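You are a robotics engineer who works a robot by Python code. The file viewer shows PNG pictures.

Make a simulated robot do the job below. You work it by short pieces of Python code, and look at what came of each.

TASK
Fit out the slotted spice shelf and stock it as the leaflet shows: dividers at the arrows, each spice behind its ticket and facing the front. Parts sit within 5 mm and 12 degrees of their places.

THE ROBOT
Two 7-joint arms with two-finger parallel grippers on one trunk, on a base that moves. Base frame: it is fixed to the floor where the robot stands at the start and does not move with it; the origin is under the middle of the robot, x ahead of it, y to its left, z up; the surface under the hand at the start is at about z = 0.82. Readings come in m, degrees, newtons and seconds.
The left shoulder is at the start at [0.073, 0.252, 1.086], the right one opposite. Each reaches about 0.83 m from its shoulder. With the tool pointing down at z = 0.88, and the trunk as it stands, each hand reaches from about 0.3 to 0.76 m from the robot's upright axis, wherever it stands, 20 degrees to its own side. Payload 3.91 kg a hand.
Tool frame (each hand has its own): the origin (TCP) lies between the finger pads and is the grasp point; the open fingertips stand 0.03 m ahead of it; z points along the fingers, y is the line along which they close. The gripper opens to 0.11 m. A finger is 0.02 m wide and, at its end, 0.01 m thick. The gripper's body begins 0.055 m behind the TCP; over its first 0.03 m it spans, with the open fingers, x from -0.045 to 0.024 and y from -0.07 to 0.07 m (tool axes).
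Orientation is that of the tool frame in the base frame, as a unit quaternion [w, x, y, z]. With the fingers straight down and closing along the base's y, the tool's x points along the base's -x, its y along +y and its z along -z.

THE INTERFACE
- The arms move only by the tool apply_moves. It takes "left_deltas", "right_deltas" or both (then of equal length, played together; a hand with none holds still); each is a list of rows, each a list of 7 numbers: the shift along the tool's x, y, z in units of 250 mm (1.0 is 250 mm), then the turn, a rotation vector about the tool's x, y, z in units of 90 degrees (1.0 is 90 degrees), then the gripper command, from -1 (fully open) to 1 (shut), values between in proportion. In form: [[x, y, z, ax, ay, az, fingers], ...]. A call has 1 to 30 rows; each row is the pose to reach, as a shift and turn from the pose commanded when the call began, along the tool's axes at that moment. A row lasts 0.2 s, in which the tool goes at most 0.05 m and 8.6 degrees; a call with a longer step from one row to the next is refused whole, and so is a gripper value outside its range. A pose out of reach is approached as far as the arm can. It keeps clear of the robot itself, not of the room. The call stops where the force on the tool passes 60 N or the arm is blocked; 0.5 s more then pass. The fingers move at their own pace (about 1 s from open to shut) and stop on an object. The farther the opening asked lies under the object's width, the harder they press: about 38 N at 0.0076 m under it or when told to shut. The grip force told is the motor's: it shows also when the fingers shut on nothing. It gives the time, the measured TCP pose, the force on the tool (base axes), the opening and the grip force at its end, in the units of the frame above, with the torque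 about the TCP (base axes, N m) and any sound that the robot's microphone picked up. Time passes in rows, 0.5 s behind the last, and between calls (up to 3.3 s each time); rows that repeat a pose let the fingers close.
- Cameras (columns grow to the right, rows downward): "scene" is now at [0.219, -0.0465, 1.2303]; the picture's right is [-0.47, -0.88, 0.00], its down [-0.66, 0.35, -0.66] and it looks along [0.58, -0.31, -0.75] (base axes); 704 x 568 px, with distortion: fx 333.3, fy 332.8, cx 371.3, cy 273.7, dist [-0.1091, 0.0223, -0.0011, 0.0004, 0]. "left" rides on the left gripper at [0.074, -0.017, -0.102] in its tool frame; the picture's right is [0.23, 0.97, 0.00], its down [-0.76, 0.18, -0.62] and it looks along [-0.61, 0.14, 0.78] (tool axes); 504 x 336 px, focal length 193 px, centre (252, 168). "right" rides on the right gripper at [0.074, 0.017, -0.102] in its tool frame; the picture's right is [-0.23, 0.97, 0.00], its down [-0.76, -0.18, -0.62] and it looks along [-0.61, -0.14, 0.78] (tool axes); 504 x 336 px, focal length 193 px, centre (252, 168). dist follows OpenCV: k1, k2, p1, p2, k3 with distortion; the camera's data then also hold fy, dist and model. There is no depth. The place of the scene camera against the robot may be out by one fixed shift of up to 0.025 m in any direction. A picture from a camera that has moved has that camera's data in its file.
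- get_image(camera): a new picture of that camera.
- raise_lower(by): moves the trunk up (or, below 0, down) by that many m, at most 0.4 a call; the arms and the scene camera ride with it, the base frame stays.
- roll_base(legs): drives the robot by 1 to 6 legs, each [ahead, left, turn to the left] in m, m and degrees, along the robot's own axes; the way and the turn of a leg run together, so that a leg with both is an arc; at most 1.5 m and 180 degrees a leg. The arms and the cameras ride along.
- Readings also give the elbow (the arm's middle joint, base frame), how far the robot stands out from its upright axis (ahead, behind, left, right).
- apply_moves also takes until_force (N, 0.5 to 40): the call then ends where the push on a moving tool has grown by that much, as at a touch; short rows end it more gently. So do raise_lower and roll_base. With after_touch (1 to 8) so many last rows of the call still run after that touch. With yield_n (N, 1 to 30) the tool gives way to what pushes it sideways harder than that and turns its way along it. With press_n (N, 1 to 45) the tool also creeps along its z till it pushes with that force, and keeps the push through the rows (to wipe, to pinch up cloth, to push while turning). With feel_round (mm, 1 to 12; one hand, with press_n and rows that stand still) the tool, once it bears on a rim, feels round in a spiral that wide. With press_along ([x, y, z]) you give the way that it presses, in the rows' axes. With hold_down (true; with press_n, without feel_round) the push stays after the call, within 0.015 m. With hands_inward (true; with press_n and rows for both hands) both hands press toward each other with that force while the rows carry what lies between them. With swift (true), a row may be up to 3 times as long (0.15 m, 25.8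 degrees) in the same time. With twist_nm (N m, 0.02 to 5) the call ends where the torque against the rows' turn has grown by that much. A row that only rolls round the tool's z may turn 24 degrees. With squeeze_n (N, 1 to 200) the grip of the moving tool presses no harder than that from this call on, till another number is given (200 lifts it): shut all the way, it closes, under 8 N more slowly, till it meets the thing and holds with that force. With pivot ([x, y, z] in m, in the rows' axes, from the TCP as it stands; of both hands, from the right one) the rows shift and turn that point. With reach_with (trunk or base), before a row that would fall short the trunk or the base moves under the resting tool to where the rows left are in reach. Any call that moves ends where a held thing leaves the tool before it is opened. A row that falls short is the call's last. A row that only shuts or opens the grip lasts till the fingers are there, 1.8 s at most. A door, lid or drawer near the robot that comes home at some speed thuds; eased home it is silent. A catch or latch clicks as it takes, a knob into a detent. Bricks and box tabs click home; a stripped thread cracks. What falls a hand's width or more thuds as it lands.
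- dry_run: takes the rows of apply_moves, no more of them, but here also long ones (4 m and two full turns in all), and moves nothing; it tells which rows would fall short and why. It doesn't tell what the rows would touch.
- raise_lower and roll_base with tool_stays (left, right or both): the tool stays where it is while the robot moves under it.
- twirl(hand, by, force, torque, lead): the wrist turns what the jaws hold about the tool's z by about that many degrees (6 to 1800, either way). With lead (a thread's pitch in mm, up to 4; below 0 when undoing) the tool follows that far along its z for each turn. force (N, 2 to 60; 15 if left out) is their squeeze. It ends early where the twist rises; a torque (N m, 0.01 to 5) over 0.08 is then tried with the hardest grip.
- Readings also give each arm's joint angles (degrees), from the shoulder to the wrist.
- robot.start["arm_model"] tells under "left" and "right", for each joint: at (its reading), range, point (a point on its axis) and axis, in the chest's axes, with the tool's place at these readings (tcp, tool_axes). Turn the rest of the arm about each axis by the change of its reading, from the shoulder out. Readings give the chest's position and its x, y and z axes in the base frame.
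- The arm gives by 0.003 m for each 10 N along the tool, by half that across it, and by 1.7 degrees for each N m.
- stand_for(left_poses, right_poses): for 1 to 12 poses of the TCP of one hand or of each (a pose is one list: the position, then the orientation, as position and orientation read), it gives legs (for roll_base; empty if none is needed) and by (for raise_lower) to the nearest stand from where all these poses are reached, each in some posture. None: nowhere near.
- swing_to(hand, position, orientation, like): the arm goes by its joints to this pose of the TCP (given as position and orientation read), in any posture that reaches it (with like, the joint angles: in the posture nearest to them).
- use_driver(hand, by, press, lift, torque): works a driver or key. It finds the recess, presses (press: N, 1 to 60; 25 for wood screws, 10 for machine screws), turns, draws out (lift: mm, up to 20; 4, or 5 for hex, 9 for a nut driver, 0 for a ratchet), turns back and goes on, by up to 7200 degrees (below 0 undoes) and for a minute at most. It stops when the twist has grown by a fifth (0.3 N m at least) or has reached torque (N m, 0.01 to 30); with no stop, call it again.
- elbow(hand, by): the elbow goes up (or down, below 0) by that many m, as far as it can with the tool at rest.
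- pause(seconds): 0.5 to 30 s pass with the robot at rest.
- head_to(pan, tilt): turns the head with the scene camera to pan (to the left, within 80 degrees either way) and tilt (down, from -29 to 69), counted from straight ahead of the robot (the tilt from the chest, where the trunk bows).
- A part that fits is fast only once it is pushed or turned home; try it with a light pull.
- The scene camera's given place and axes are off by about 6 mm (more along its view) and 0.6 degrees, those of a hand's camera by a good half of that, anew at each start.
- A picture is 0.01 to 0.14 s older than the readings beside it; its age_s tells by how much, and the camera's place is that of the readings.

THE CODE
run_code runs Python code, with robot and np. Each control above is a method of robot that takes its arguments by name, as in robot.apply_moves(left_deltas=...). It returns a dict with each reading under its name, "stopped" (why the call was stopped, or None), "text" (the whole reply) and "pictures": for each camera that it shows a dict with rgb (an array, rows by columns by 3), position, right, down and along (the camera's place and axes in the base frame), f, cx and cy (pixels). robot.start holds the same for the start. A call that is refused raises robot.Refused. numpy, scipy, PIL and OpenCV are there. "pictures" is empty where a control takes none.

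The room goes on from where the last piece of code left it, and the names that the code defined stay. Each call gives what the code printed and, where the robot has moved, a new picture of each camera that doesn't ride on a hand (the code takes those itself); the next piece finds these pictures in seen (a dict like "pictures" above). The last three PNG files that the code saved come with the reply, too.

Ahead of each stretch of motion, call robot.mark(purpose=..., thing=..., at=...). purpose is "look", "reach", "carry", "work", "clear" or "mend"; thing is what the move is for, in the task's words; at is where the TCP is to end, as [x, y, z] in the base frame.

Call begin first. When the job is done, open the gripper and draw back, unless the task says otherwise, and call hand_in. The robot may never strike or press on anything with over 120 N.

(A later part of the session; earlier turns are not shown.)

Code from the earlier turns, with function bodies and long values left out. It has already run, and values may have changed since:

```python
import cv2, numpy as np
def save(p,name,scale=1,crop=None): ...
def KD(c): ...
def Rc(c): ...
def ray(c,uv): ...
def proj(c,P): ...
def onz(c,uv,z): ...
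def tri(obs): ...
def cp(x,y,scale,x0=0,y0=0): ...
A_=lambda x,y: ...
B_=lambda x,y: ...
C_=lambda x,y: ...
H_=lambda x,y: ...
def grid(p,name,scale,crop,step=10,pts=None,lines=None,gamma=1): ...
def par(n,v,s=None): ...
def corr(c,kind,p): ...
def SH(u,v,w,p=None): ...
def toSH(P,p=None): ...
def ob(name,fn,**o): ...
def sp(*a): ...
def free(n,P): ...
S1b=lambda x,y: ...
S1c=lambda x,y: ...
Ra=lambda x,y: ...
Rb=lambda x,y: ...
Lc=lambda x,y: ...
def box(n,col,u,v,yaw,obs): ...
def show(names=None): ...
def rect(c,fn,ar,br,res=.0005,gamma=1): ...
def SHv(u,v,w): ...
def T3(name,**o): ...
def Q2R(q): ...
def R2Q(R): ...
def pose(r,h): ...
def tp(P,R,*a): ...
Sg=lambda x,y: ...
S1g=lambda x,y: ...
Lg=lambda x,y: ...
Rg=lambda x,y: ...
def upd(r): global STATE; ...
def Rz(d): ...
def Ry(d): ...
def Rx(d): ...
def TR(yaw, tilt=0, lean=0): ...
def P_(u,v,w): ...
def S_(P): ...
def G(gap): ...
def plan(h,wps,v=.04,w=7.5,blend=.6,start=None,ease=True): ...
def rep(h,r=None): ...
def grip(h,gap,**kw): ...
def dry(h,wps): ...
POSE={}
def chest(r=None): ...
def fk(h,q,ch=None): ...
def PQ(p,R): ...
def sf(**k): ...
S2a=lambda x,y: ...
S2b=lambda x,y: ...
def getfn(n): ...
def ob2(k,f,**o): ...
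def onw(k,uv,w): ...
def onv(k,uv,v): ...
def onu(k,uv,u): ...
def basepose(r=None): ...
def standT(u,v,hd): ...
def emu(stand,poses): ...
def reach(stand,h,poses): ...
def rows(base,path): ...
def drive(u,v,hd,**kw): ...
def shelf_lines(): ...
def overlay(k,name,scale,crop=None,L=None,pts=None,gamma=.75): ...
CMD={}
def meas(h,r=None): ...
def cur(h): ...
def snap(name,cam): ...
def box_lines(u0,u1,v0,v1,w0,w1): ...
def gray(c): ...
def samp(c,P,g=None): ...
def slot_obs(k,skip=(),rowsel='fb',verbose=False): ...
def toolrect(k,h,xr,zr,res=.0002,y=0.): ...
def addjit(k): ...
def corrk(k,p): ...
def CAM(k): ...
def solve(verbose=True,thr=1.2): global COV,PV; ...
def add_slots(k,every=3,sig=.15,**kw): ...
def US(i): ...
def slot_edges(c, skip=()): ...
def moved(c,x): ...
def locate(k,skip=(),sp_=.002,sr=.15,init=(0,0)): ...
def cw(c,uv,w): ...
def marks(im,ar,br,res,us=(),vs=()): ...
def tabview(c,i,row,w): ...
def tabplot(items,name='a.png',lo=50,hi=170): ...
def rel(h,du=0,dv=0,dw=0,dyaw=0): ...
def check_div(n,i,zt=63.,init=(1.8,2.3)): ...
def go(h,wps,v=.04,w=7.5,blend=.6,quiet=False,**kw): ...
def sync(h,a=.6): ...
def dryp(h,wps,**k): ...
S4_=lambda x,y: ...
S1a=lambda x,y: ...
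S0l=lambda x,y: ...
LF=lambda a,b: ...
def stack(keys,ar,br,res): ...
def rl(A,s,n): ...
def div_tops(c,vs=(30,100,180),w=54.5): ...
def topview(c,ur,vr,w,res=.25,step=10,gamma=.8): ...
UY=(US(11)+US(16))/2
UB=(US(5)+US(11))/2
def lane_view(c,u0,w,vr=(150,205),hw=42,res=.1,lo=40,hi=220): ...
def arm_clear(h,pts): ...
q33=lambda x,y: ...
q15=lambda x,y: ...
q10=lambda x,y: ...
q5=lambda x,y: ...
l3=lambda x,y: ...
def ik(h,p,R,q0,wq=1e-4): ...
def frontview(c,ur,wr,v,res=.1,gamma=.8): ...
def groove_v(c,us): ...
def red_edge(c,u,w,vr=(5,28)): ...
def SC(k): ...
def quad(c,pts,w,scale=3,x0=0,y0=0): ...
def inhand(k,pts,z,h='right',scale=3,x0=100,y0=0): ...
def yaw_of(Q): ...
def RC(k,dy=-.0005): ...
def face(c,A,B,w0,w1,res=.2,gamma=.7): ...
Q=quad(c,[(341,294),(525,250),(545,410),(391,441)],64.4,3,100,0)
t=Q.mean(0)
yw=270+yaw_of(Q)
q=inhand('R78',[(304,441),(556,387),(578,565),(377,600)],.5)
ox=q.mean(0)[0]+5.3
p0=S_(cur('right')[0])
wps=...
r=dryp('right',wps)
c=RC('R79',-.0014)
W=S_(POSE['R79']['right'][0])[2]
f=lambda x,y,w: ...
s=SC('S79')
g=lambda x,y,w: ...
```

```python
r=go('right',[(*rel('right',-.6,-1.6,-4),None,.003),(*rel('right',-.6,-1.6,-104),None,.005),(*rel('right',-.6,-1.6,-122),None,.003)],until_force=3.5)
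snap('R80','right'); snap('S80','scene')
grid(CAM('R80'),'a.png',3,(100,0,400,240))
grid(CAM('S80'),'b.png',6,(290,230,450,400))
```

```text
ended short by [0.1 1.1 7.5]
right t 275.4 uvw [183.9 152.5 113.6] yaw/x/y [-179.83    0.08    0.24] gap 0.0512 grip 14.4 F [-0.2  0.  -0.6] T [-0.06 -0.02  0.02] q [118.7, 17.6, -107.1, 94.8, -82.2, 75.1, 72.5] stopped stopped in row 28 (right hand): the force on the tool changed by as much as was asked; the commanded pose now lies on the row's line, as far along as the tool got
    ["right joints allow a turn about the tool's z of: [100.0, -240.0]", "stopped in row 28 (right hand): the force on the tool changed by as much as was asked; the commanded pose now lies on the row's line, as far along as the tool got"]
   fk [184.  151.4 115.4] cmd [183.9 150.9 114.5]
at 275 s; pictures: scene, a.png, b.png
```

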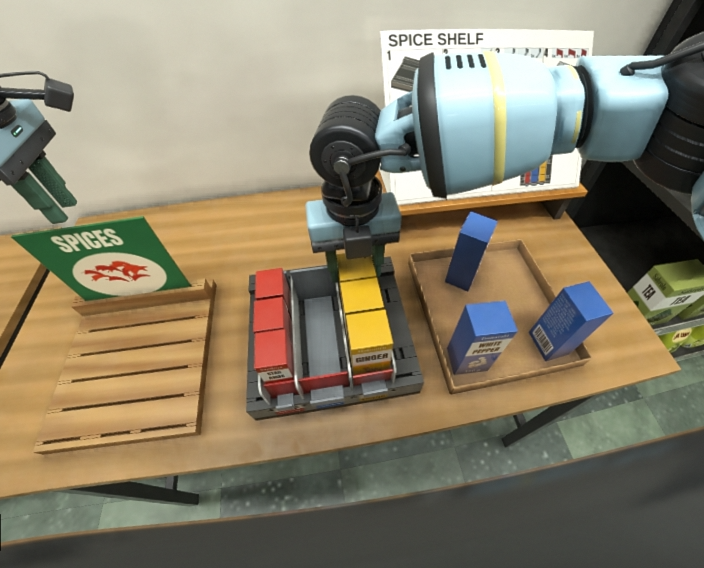

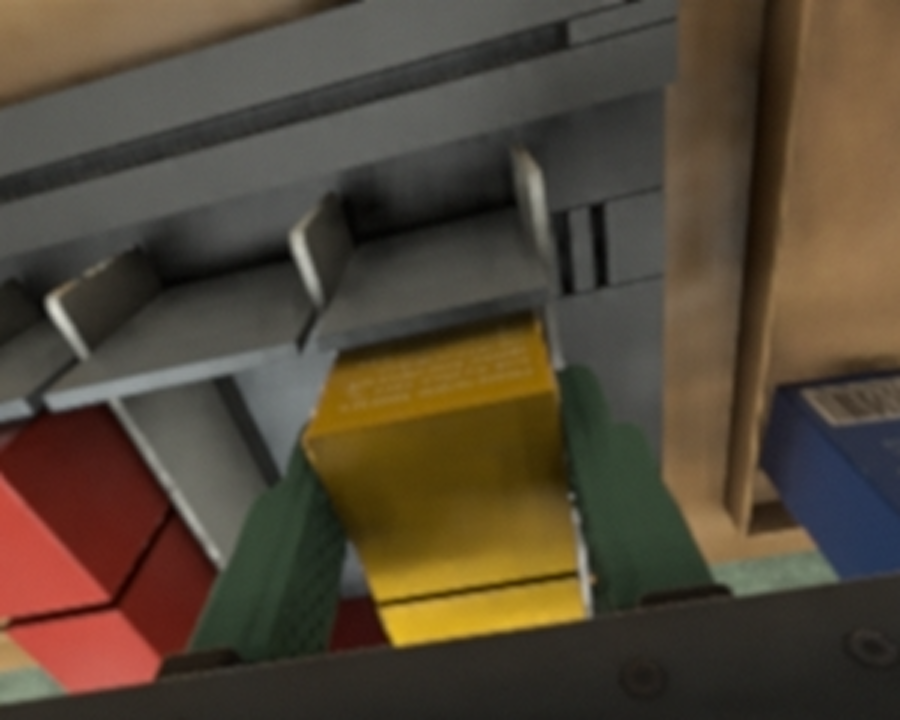

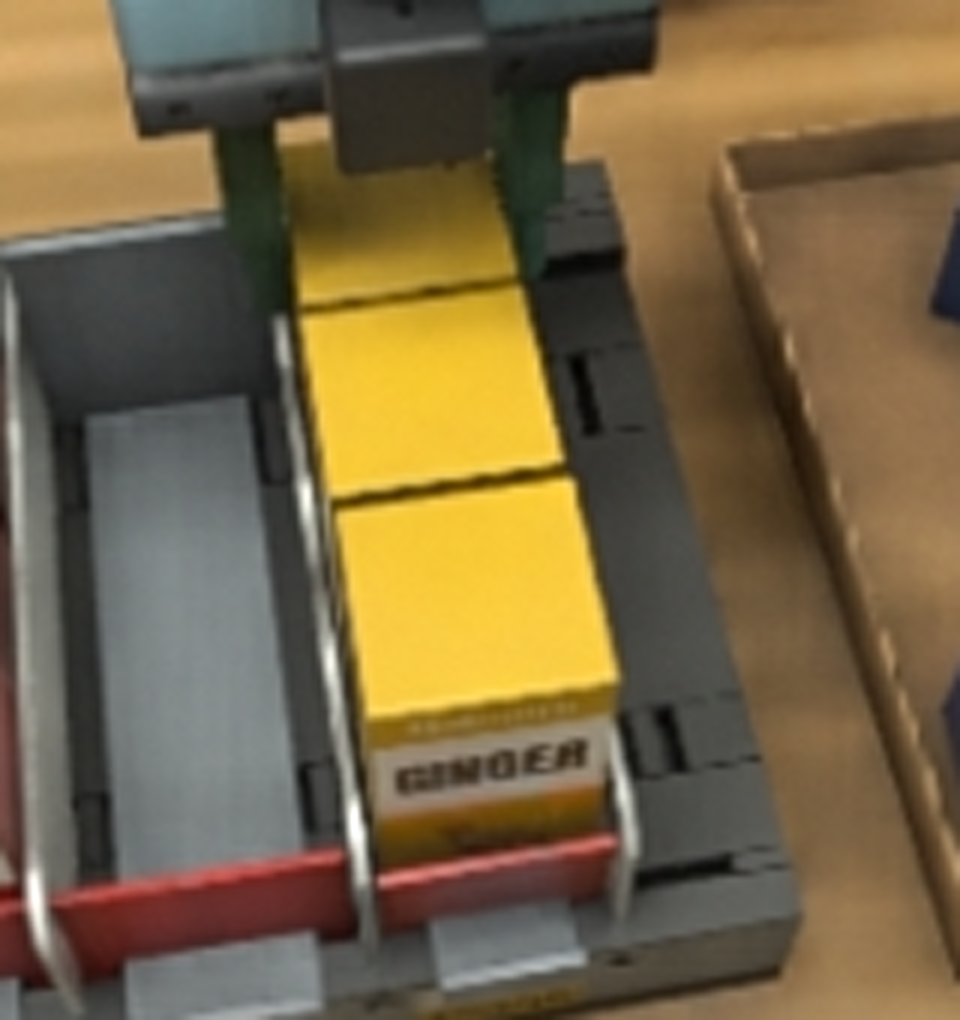

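```python
p0=S_(cur('right')[0]); Rt=TR(180,8)
print((Rt@np.array([.01,0,.03]))*1000, S_(P_(0,0,0)+Rt@np.array([.01,0,.03])))
w1=[(P_(p0[0],p0[1],155),TR(180),63,.025)]
w2=[(P_(UY,40,162),TR(180,4),25,.045),(P_(UY,-14,140),Rt,12,.035),(P_(UY,-13,68),Rt,12,.03)]
w3=[(P_(UY,-7,68),Rt,None,.004),(P_(UY,2.2,68),Rt,None,.002)]
r=dryp('right',w1+w2+w3); print(r['text'][:400])
# clearance of the fingertips over the yellow box tops along the blended path
CMDsave=CMD['right']; CMD['right']=(w1[0][0],w1[0][1])
for p,R,g in plan('right',w2,.04,7.5,.6): print(S_(p),S_(p+R@np.array([.01,0,.03])))
CMD['right']=CMDsave
```

```text
[ 13.3168  -4.5662 -28.3163] [  0.   14.1 -28.3]
16 rows: every row is in reach
every row is in reach
[184.  132.6 156.2] [184.  142.9 126.3]
[184.2  88.8 158.9] [184.2 100.  129.3]
[184.4  47.6 160.3] [184.4  59.6 131.1]
[184.5  13.  151. ] [184.5  26.1 122.2]
[184.5 -10.8 135.5] [184.5   3.2 107.1]
[184.5 -13.6 109.1] [184.5   0.5  80.8]
[184.5 -13.2  80.1] [184.5   0.9  51.8]
[184.5 -13.   68. ] [184.5   1.1  39.7]
at 275 s; pictures: scene
```

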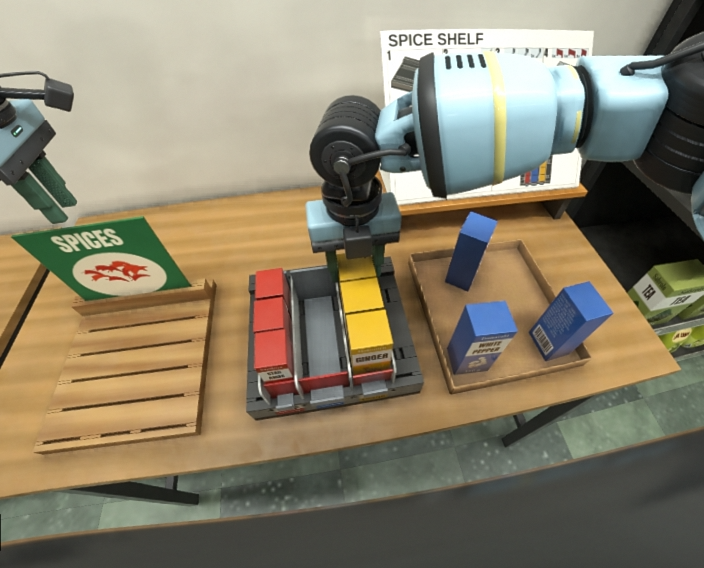

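```python
w2=[(P_(UY,40,166),TR(180,4),25,.045),(P_(UY,-14,158),Rt,12,.035),(P_(UY,-13,68),Rt,12,.03)]
robot.mark(purpose='clear',thing='third yellow spice box',at=list(P_(p0[0],p0[1],155)))
grip('right',62)
go('right',w1,quiet=True)
robot.mark(purpose='mend',thing='leaning red front plate',at=list(P_(UY,2.2,68)))
go('right',w2)
snap('R81','right'); snap('S81','scene')
grid(CAM('R81'),'a.png',3,(100,0,400,240))
grid(CAM('S81'),'b.png',6,(290,290,450,460))
```

```text
right t 276.1 uvw [183.3 151.5 114.1] yaw/x/y [-179.83    0.08    0.24] gap 0.0623 grip 0.0 F [ 0.5  0.4 -0.5] T [-0.03 -0.02  0.01] q [118.7, 17.7, -107.1, 95.1, -82.3, 75.1, 72.7] stopped None
    ["right joints allow a turn about the tool's z of: [100.0, -240.0]"]
right t 279.3 uvw [183.  -11.3  69.1] yaw/x/y [-179.98   -0.28    7.98] gap 0.018 grip 0.1 F [-0.2 -0.4 -0.6] T [ 0.02 -0.03  0.02] q [118.5, 17.2, -114.9, 130.6, -105.4, 70.0, 113.6] stopped None
    ["right joints allow a turn about the tool's z of: [60.0, -290.0]"]
   fk [183.4 -12.5  69.2] cmd [184.5 -13.   68. ]
at 279 s; pictures: scene, a.png, b.png
```

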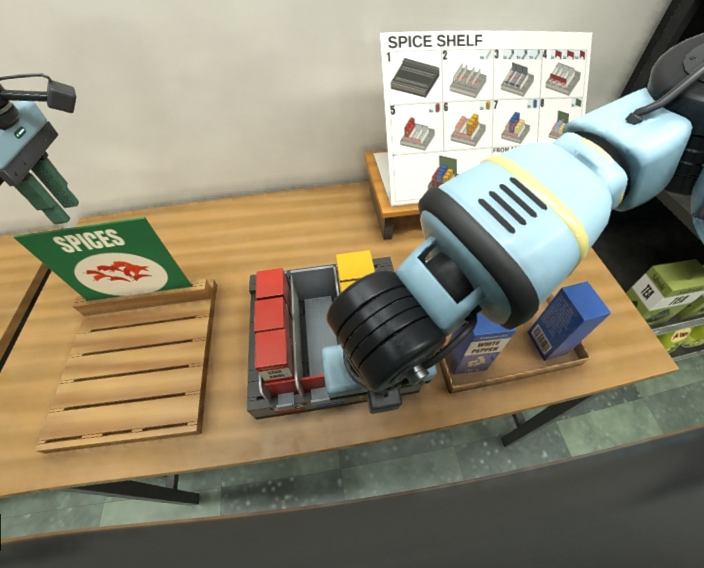

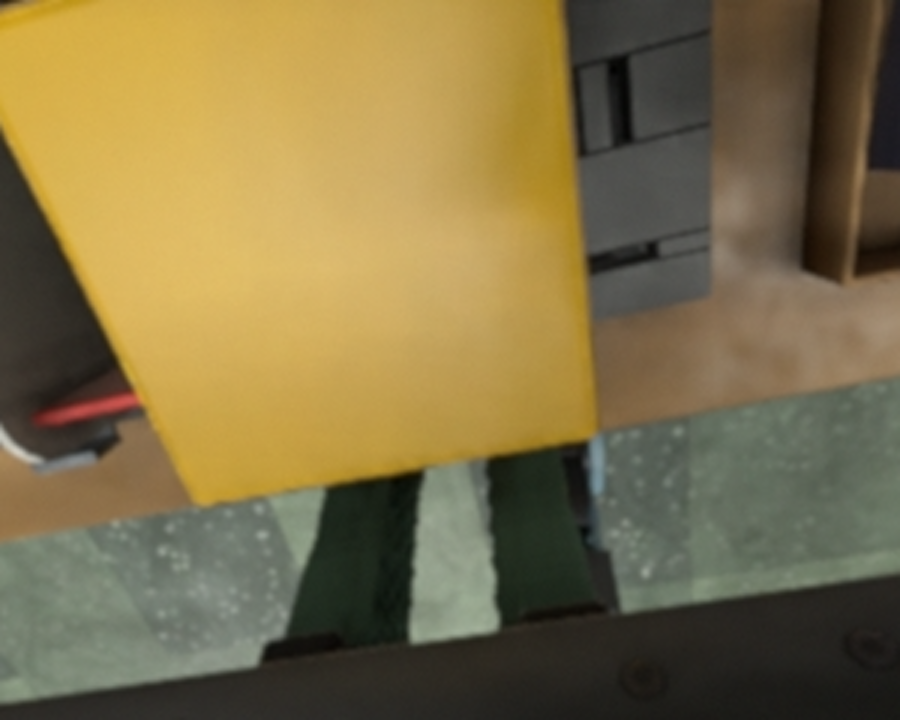

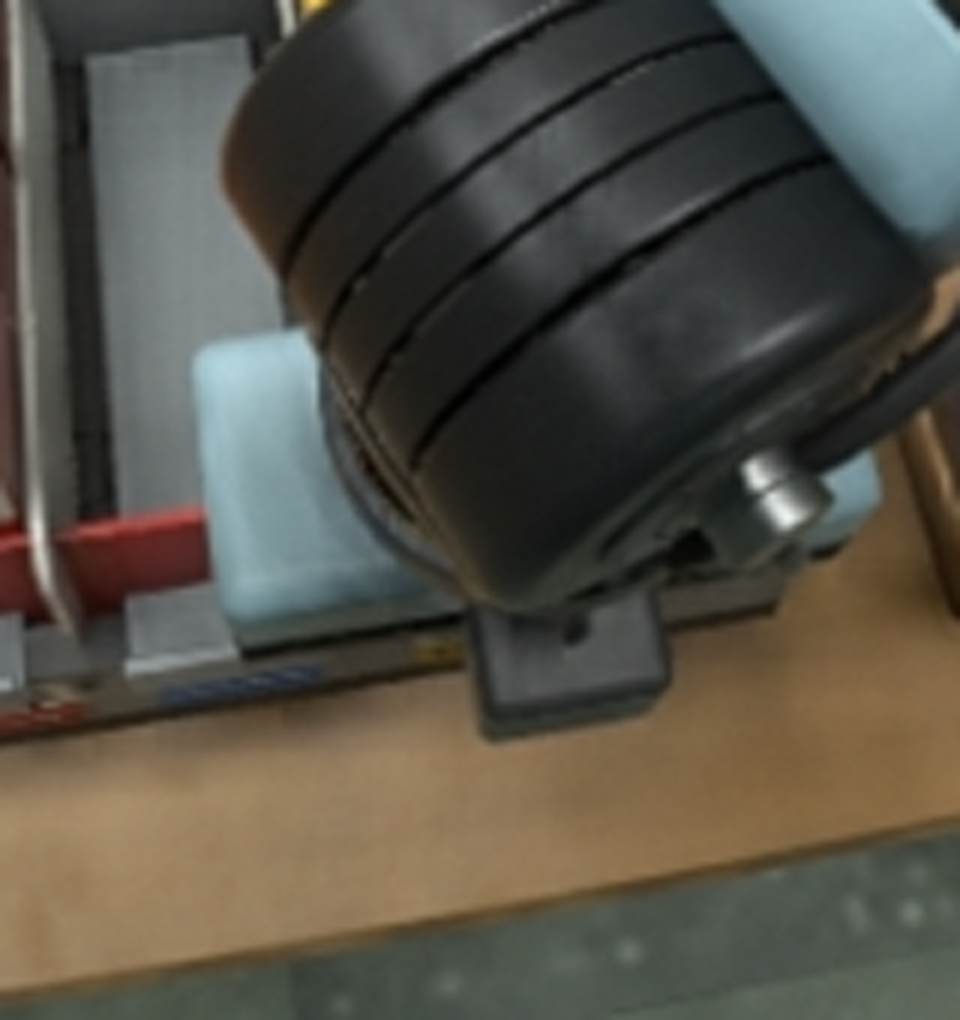

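```python
c=RC('R81',-.0014); f=lambda x,y,w:cw(c,cp(x,y,3,100,0),w)
print('box front top',f(197,506,112.5),f(597,437,112.5),'blue plate top',f(45,419,46),f(135,402,46))
r=go('right',[(P_(UY,-7,67.5),Rt,None,.004),(P_(UY,1.6,67.5),Rt,None,.002)],until_force=2)
p,R=meas('right'); print('tip',S_(p+R@np.array([.01,0,.03])))
snap('R82','right'); grid(CAM('R82'),'a.png',3,(100,0,400,240))
```

```text
box front top [155.3  18.5 112.5] [209.8  17.7 112.5] blue plate top [83.1 18.6 46. ] [108.  18.  46.]
right t 281.1 uvw [185.    1.7  66.8] yaw/x/y [179.9   -0.18   7.99] gap 0.012 grip 0.0 F [ 0.9 -1.1 -0.4] T [-0.02 -0.02  0.  ] q [118.3, 18.2, -115.1, 128.4, -104.8, 69.5, 110.4] stopped None
    ["right joints allow a turn about the tool's z of: [80.0, -290.0]"]
   fk [186.1   1.8  67. ] cmd [184.5   1.6  67.5]
tip [185.5  15.8  38.6]
at 281 s; pictures: scene, a.png
```

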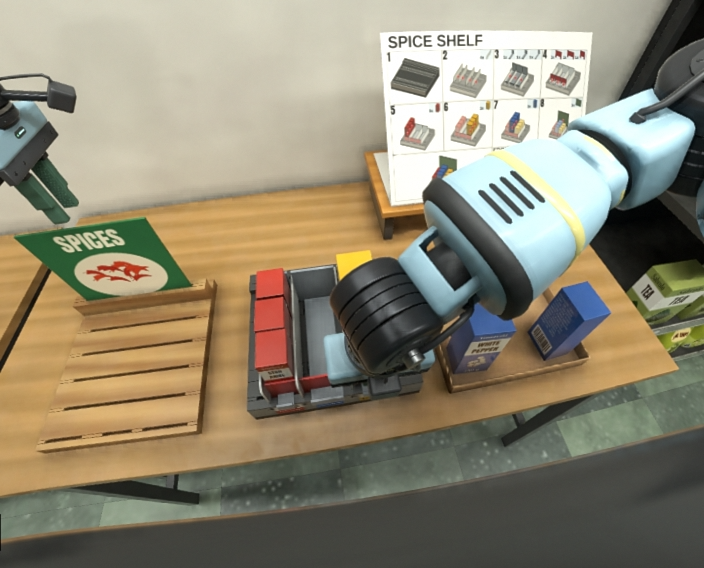

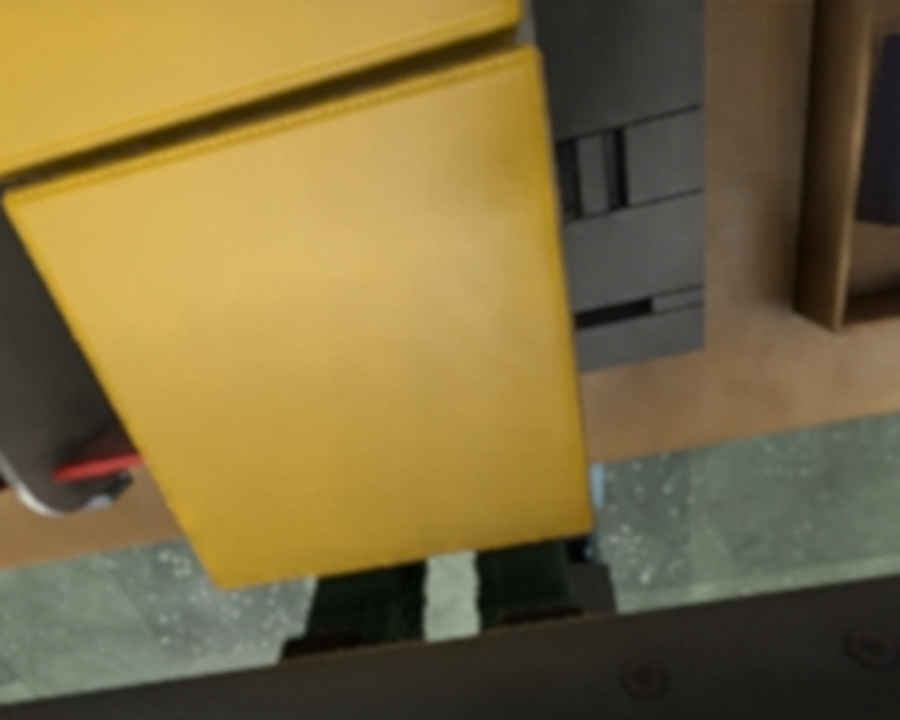

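```python
c=RC('R82',-.0014); f=lambda x,y,w:cw(c,cp(x,y,3,100,0),w)
print('box front top',f(222,590,112.5),f(592,531,112.5),'back',f(3,192,112.5),f(535,44,112.5),'box2 front',f(515,30,112.5))
grid(CAM('S77'),'a.png',6,(435,200,625,390)); grid(CAM('S73'),'b.png',6,(435,200,625,390))
grid(CAM('R75'),'c.png',4,(300,40,504,200))
```

```text
box front top [155.5  20.1 112.5] [209.4  19.9 112.5] back [155.3  72.8 112.5] [209.6  72.7 112.5] box2 front [208.   74.  112.5]
at 281 s; pictures: a.png, b.png, c.png
```

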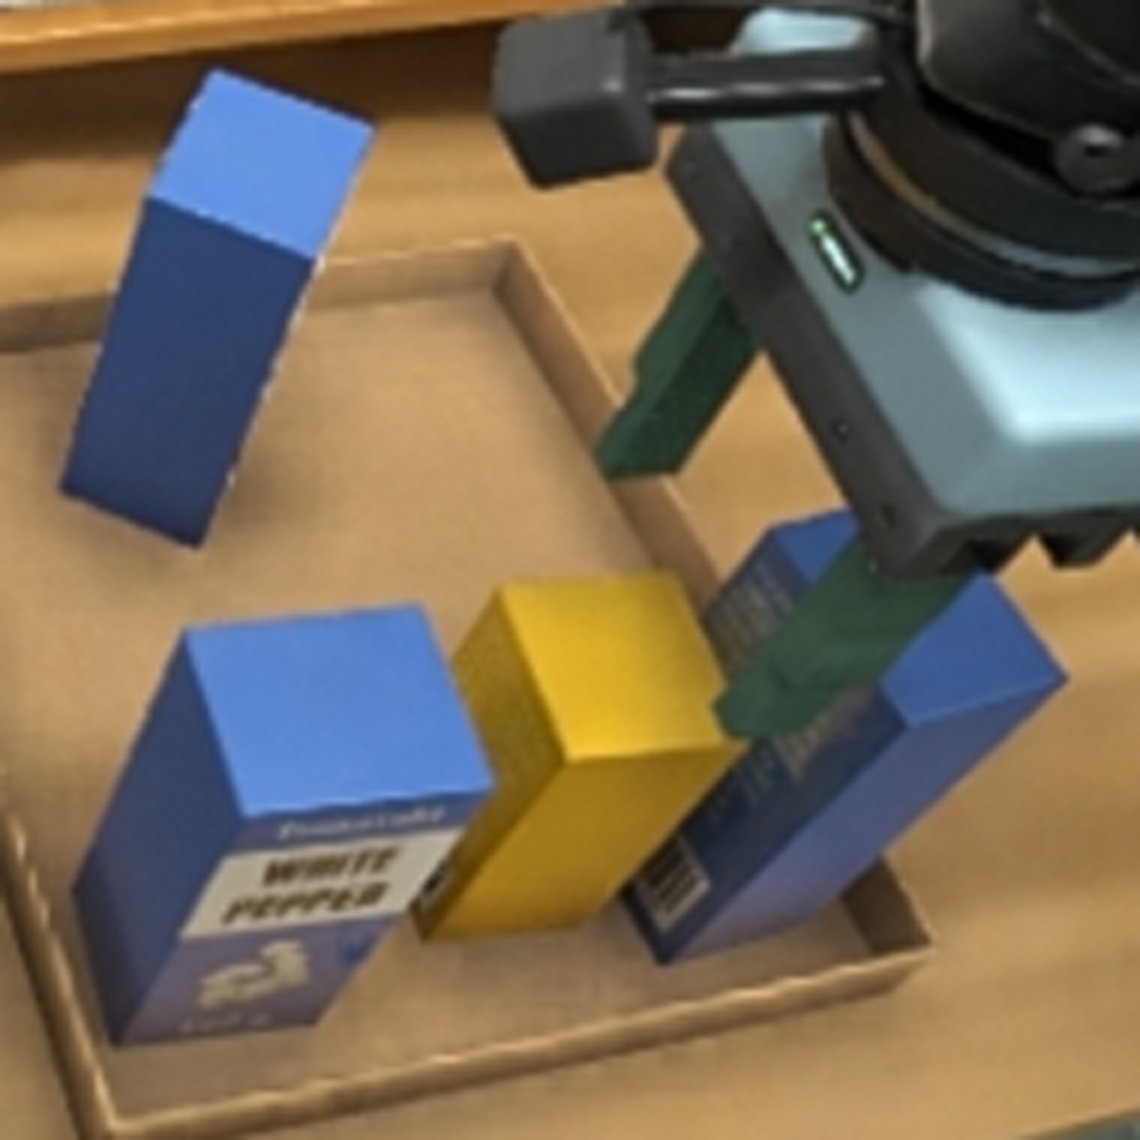

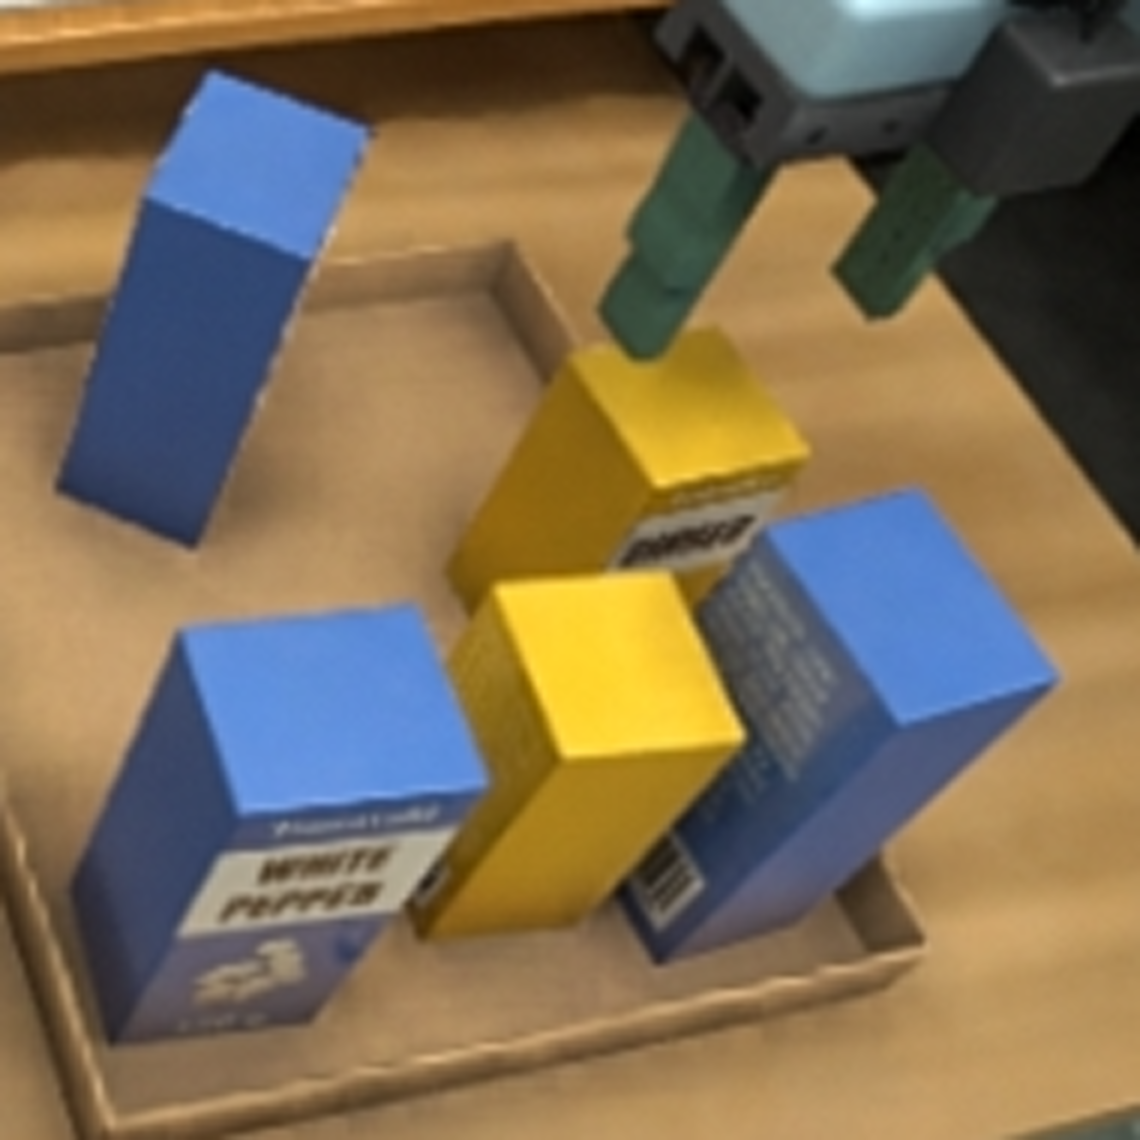

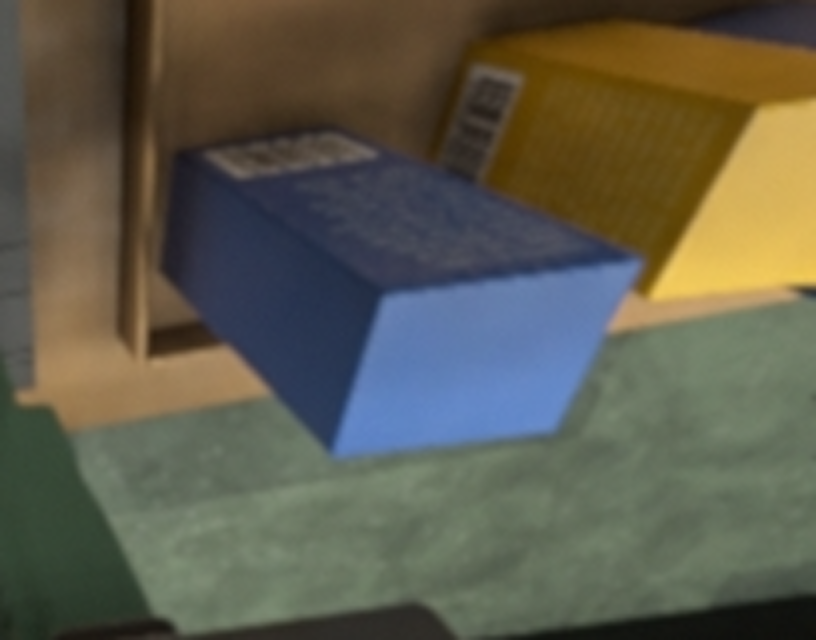

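```python
def tri2(c1,uv1,c2,uv2):
    A=np.array(c1['position']);B=np.array(c2['position']); a=onz(c1,uv1,A[2]-.1)-A; b=onz(c2,uv2,B[2]-.1)-B
    t=np.linalg.lstsq(np.c_[a,-b],B-A,rcond=None)[0]; P=A+t[0]*a; Q=B+t[1]*b; return S_((P+Q)/2),round(float(np.linalg.norm(P-Q)*1000),1)
for a,b in zip([(178,631),(415,604),(487,786),(236,815)],[(384,294),(644,258),(556,431),(333,457)]):
    print(tri2(SC('S73'),cp(*a,6,435,200),RC('R75'),cp(*b,4,300,40)))
print('bottom',cw(SC('S73'),cp(113,1044,6,435,200),-45),cw(SC('S73'),cp(312,1023,6,435,200),-45))
w1=[(*rel('right',0,-4,0),None,.001),(*rel('right',0,-10,2),None,.004),(P_(UY,-12,150),Rt,30,.04)]
w2=[(P_(270,10,165),TR(178,4),66,.045),(P_(354,39.5,150),TR(176.4),76,.03)]
r=dryp('right',w1+w2); print(r['text'][:200])
if 'every row' in r['text']:
    robot.mark(purpose='clear',thing='leaning red front plate',at=list(P_(UY,-12,150)))
    go('right',w1[:2]+[(P_(UY,-12,105),Rt,12,.035),(P_(UY+4,-11,150),Rt,30,.04)],quiet=True)
    robot.mark(purpose='reach',thing='first blue spice box (white pepper)',at=list(P_(354,39.5,100)))
    go('right',w2)
    snap('R83','right'); snap('S83','scene')
    grid(CAM('R83'),'a.png',3,(100,0,400,240))
    grid(CAM('S83'),'b.png',6,(230,250,430,420))
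```

```text
(array([328.2,  67.6,  92.7]), 3.8)
(array([387.1,  64. ,  94. ]), 3.7)
(array([383.4,  14.5,  94.7]), 4.4)
(array([324.2,  18.5,  94. ]), 4.0)
bottom [324.3  18.5 -45. ] [381.8  13.4 -45. ]
14 rows: every row is in reach
every row is in reach
right t 285.2 uvw [353.9  41.3 150.9] yaw/x/y [176.33   0.02  -0.11] gap 0.0765 grip 0.0 F [-0.3  0.4  0.4] T [-0.02 -0.02  0.02] q [130.7, 52.9, -112.3, 129.5, -83.4, 78.0, 74.9] stopped None
    ["right joints allow a turn about the tool's z of: [100.0, -240.0]"]
   fk [353.6  41.1 149.6] cmd [354.   39.5 150. ]
at 285 s; pictures: scene, a.png, b.png
```

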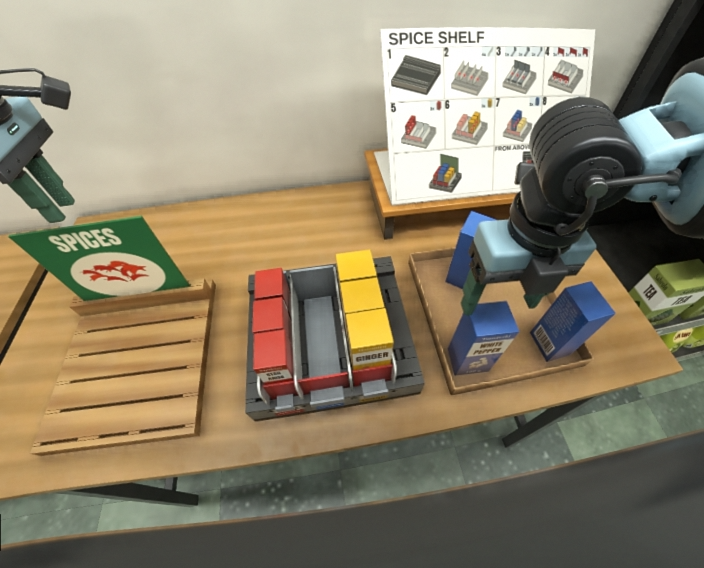

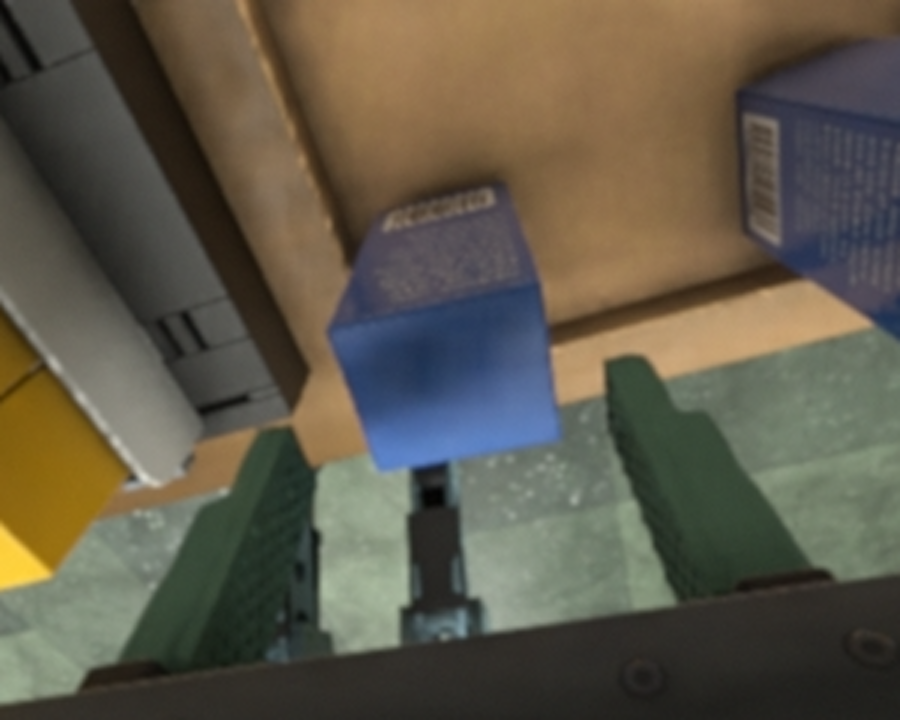

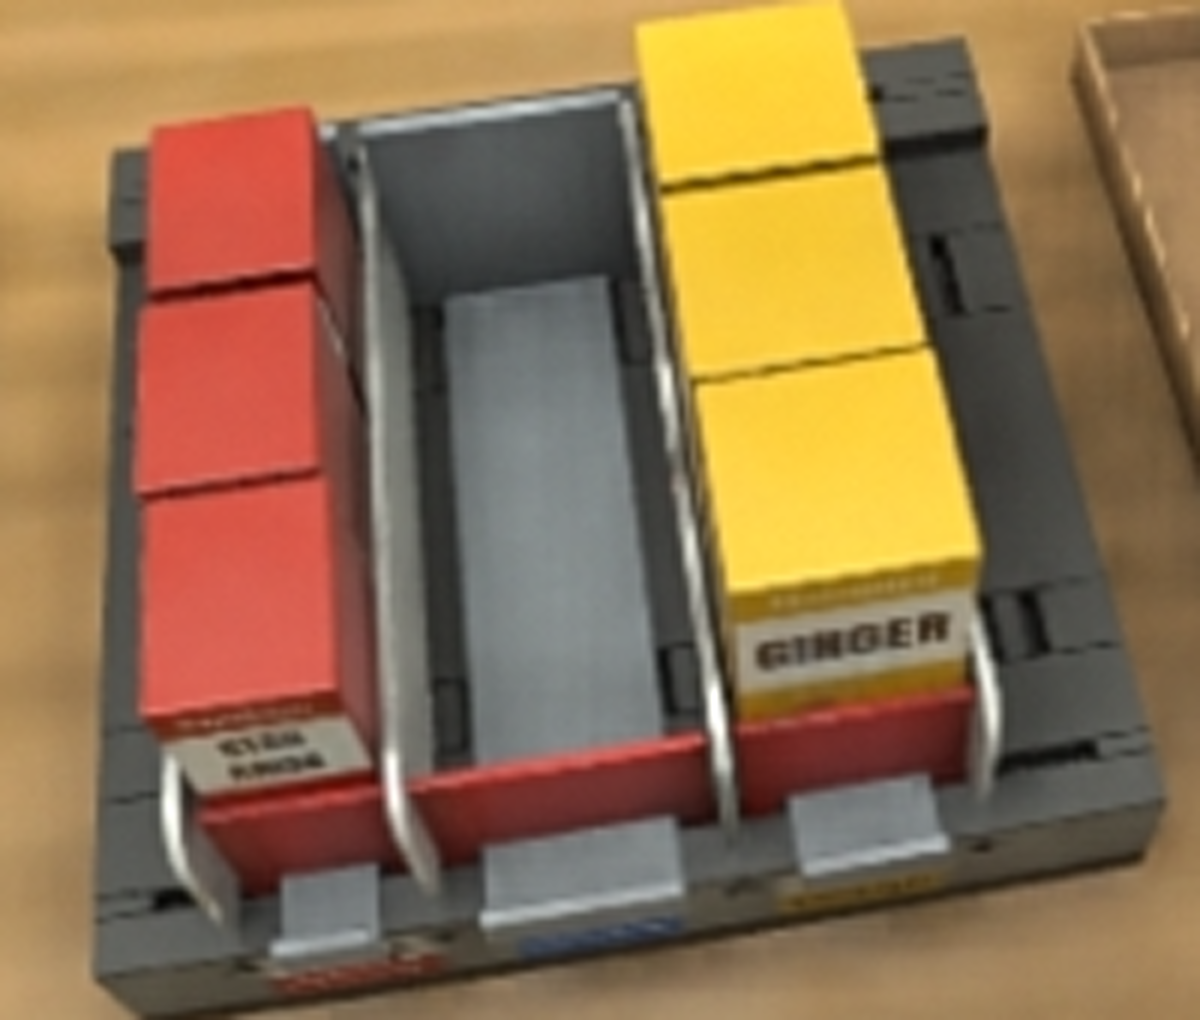

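```python
s=SC('S83'); quad(s,[(695,383),(932,348),(979,552),(728,590)],112.5,6,230,250)
c=RC('R83'); Q=quad(c,[(328,332),(540,281),(561,439),(379,470)],94.3,3,100,0); t=Q.mean(0); yw=180+yaw_of(Q); print(yw)
assert abs(t[0]-354)<6 and abs(t[1]-40)<6 and abs(yw-176.4)<4
go('right',[(P_(t[0],t[1]-.5,100.5),TR(yw),73,.02)])
grip('right',49,squeeze_n=20)
snap('R84','right'); grid(CAM('R84'),'a.png',3,(100,0,400,240))
```

```text
centre [184.9  46. ] sides [51.6, 49.4, 51.1, 48.9] ang [0.0, -90.5, 179.4, 90.1]
centre [355.4  39.8] sides [59.8, 50.5, 60.1, 48.3] ang [-2.7, -93.5, 175.2, 86.1]
176.2767144977665
right t 286.7 uvw [354.7  38.2 101. ] yaw/x/y [176.19   0.05  -0.22] gap 0.0743 grip 0.0 F [-0.7  0.1  0.8] T [ 0.   -0.01 -0.02] q [124.0, 52.0, -116.0, 129.3, -91.6, 73.4, 76.9] stopped None
    ["right joints allow a turn about the tool's z of: [90.0, -250.0]"]
   fk [355.9  37.  100.7] cmd [355.4  39.4 100.5]
right t 287.9 uvw [354.7  38.2 101. ] yaw/x/y [176.19   0.05  -0.22] gap 0.0591 grip 17.4 F [ 0.1 -0.6 -0.2] T [ 0.06 -0.03  0.  ] q [124.0, 52.0, -115.9, 129.3, -91.6, 73.4, 76.9] stopped None
    ["right joints allow a turn about the tool's z of: [90.0, -250.0]"]
at 288 s; pictures: scene, a.png
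```

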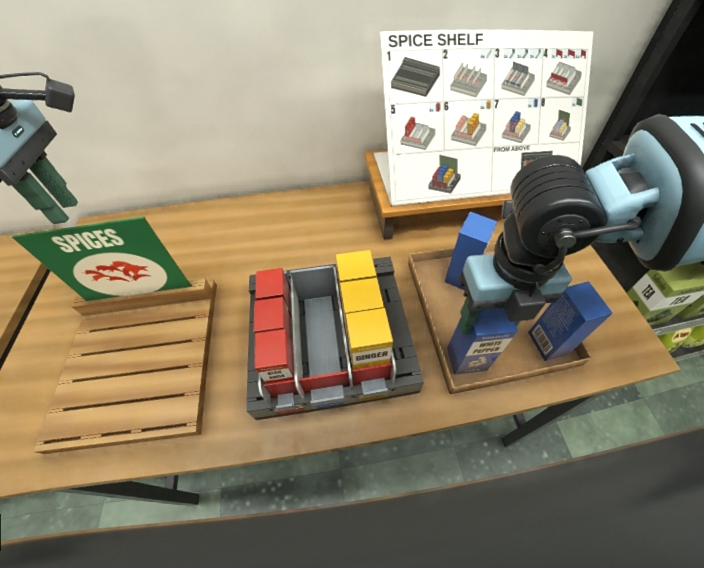

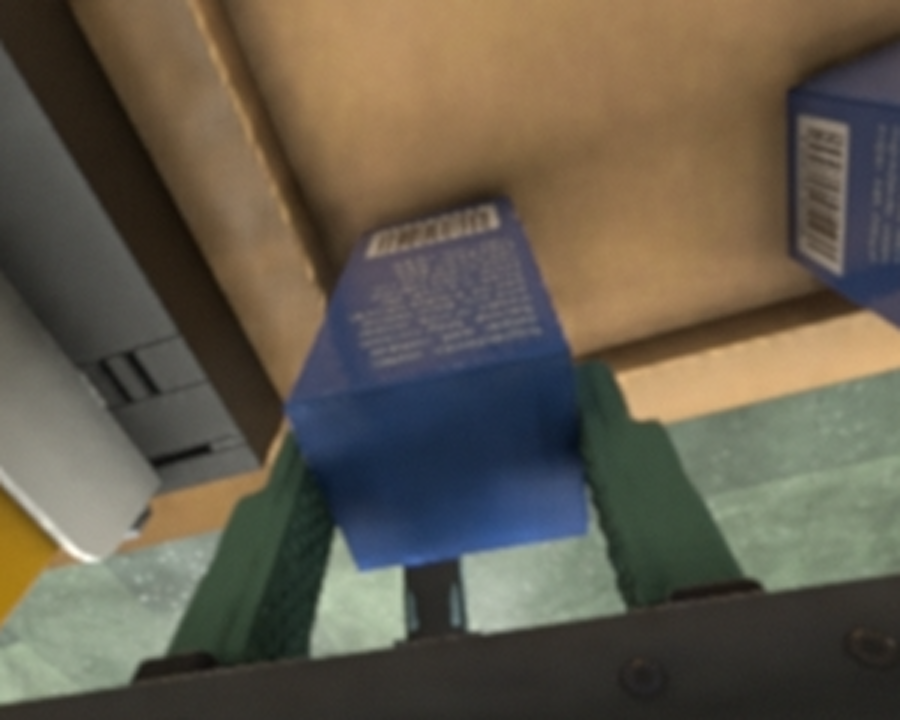

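```python
def fit_inhand(k,pts,width):
    best=min(np.arange(-6,16,.2),key=lambda z:abs((lambda q:(q[1,1]-q[0,1]+q[2,1]-q[3,1])/2)(inhand(k,pts,z))-width))
    q=inhand(k,pts,best); print('z',round(best,1),q[:,:2].tolist(),'ox',round(q.mean(0)[0]+5,1)); return q.mean(0)[0]+5
ox=fit_inhand('R84',[(286,407),(570,351),(588,533),(358,571)],59.1)
p0=S_(cur('right')[0])
wps=[(P_(p0[0],p0[1],112),TR(176.3),None,.012),(P_(p0[0]-4,p0[1]+2,215),TR(177),None,.045),(P_(300,44,276),TR(178),None,.048),(P_(UB+6,47.5-ox,278),TR(180),None,.045),(P_(UB,47.5-ox,255),TR(180),None,.025),(P_(UB,47.5-ox,210),TR(180),None,.022)]
r=dryp('right',wps); print(r['text'][:300])
for p,R,g in plan('right',wps,.04,7.5,.6): print(S_(p),end=' ')
```

```text
z 5.2 [[22.4, -28.9], [21.9, 30.0], [-26.4, 29.7], [-26.6, -29.7]] ox 2.8
14 rows: every row is in reach
every row is in reach
[355.4  39.4 105.3] [354.8  39.7 126.5] [353.2  40.5 168. ] [348.8  41.4 209.7] [325.7  42.7 245.5] [296.1  43.8 271.8] [255.5  44.2 276.5] [213.2  44.3 277. ] [173.1  44.5 277.4] [133.8  44.6 276.1] [119.7  44.7 259.7] [118.1  44.7 238.5] [118.1  44.7 219.1] [118.1  44.7 210. ]
at 288 s; pictures: scene
```

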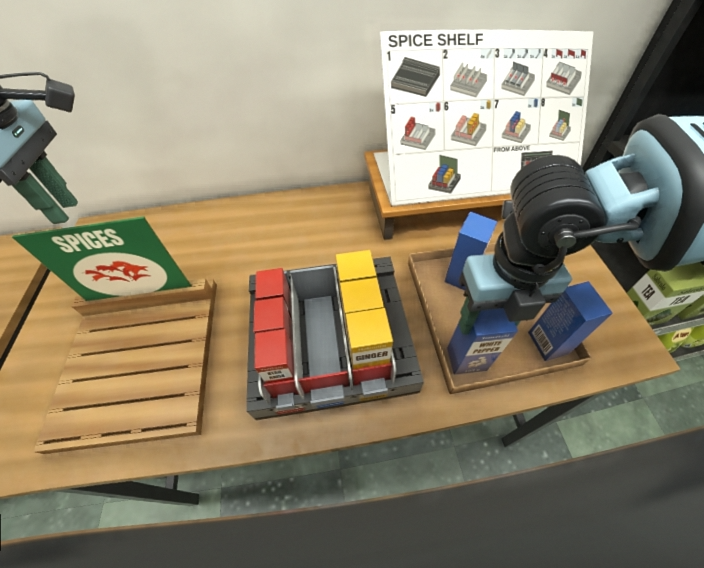

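```python
robot.mark(purpose='carry',thing='first blue spice box (white pepper)',at=list(P_(UB,45.3-ox,149)))
go('right',wps)
snap('R85','right'); snap('S85','scene')
grid(CAM('R85'),'a.png',3,(100,0,400,240))
grid(CAM('S85'),'b.png',6,(240,240,400,410))
```

```text
right t 291.1 uvw [117.5  46.7 209. ] yaw/x/y [179.7    0.09   0.13] gap 0.0591 grip 17.1 F [-0.5 -0.3 -1. ] T [0.02 0.02 0.01] q [134.8, 10.4, -103.1, 108.2, -68.4, 75.2, 89.9] stopped None
    ["right joints allow a turn about the tool's z of: [100.0, -260.0]"]
   fk [116.6  45.5 208.4] cmd [118.1  44.7 210. ]
at 291 s; pictures: scene, a.png, b.png
```

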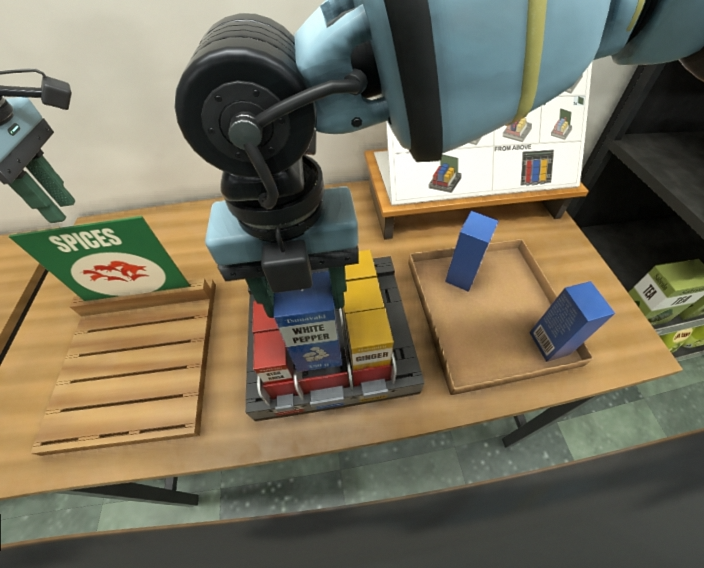

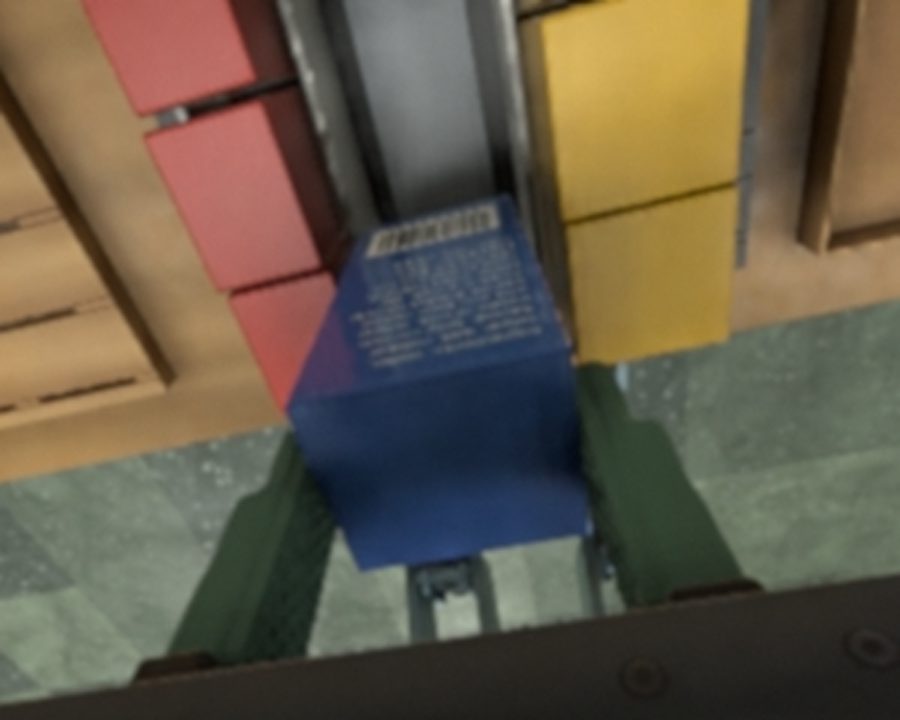

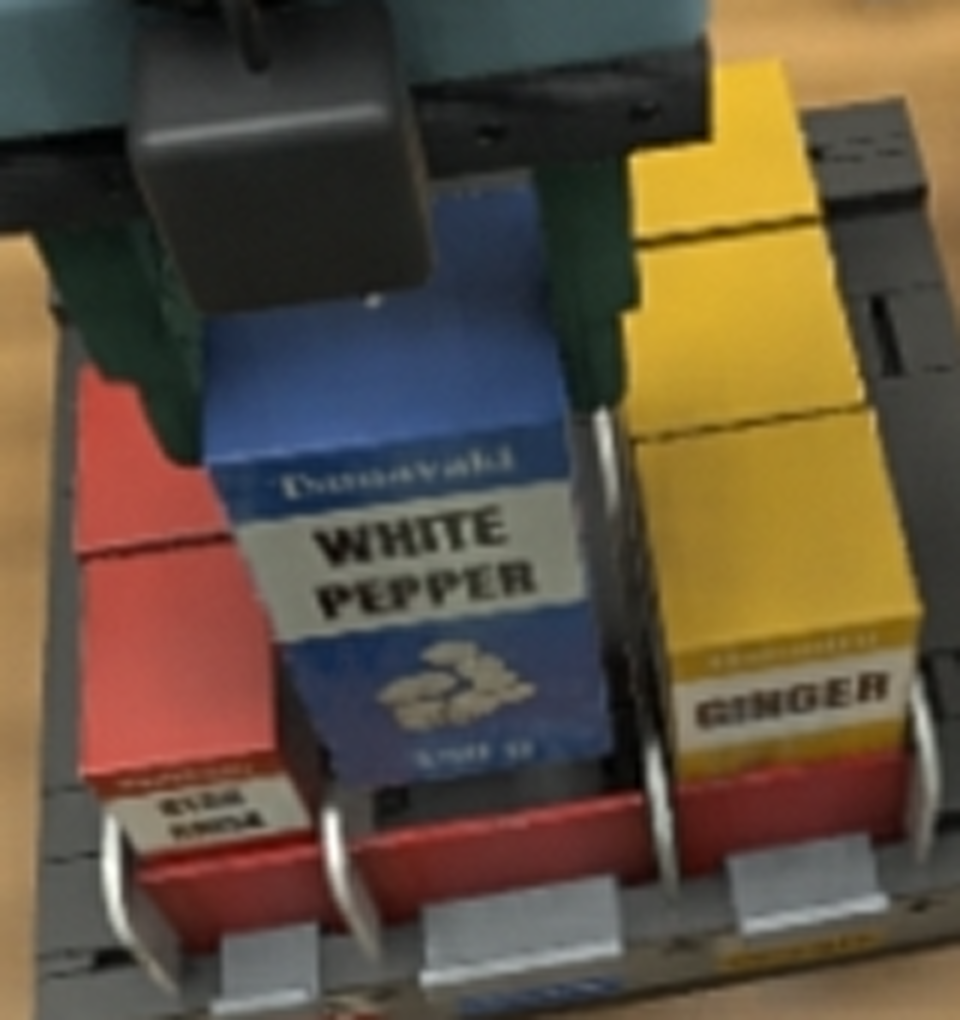

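```python
c=RC('R85',-.0014); W=S_(POSE['R85']['right'][0])[2]; f=lambda x,y,w:cw(c,cp(x,y,3,100,0),w); print(W)
print('back bottom',f(358,234,W-146),f(510,196,W-146)); print('top',f(286,407,W-6),f(570,351,W-6),f(590,533,W-6),f(358,571,W-6))
print('div',f(338,200,54.5),f(300,50,54.5),f(527,180,54.5),f(508,30,54.5))
print('red1 back',f(230,294,96),f(330,273,96),'yel1 back',f(566,224,112.5),f(735,186,112.5),'yel1 front',f(727,342,112.5))
s=SC('S85'); g=lambda x,y,w:cw(s,cp(x,y,6,240,240),w)
print('front top',g(208,466,W-6),g(566,418,W-6)); print('front bottom',g(340,788,W-146),g(609,752,W-146)); print('plate top back',g(360,834,46),g(635,793,46))
```

```text
208.7
back bottom [85.6 73.7 62.7] [146.7  73.8  62.7]
top [ 89.   73.3 202.7] [147.8  72.6 202.7] [147.9  24.  202.7] [ 88.   24.2 202.7]
div [80.3 85.8 54.5] [ 83.6 133.   54.5] [154.5  76.2  54.5] [154.7 122.4  54.5]
red1 back [40.3 71.3 96. ] [78.5 70.3 96. ] yel1 back [160.5  72.1 112.5] [211.6  71.5 112.5] yel1 front [212.4  20.6 112.5]
front top [ 88.5  22.8 202.7] [146.6  22.3 202.7]
front bottom [85.5 24.3 62.7] [144.6  23.   62.7]
plate top back [86.8 19.8 46. ] [148.9  19.3  46. ]
at 291 s; pictures: none, as the robot has not moved
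```

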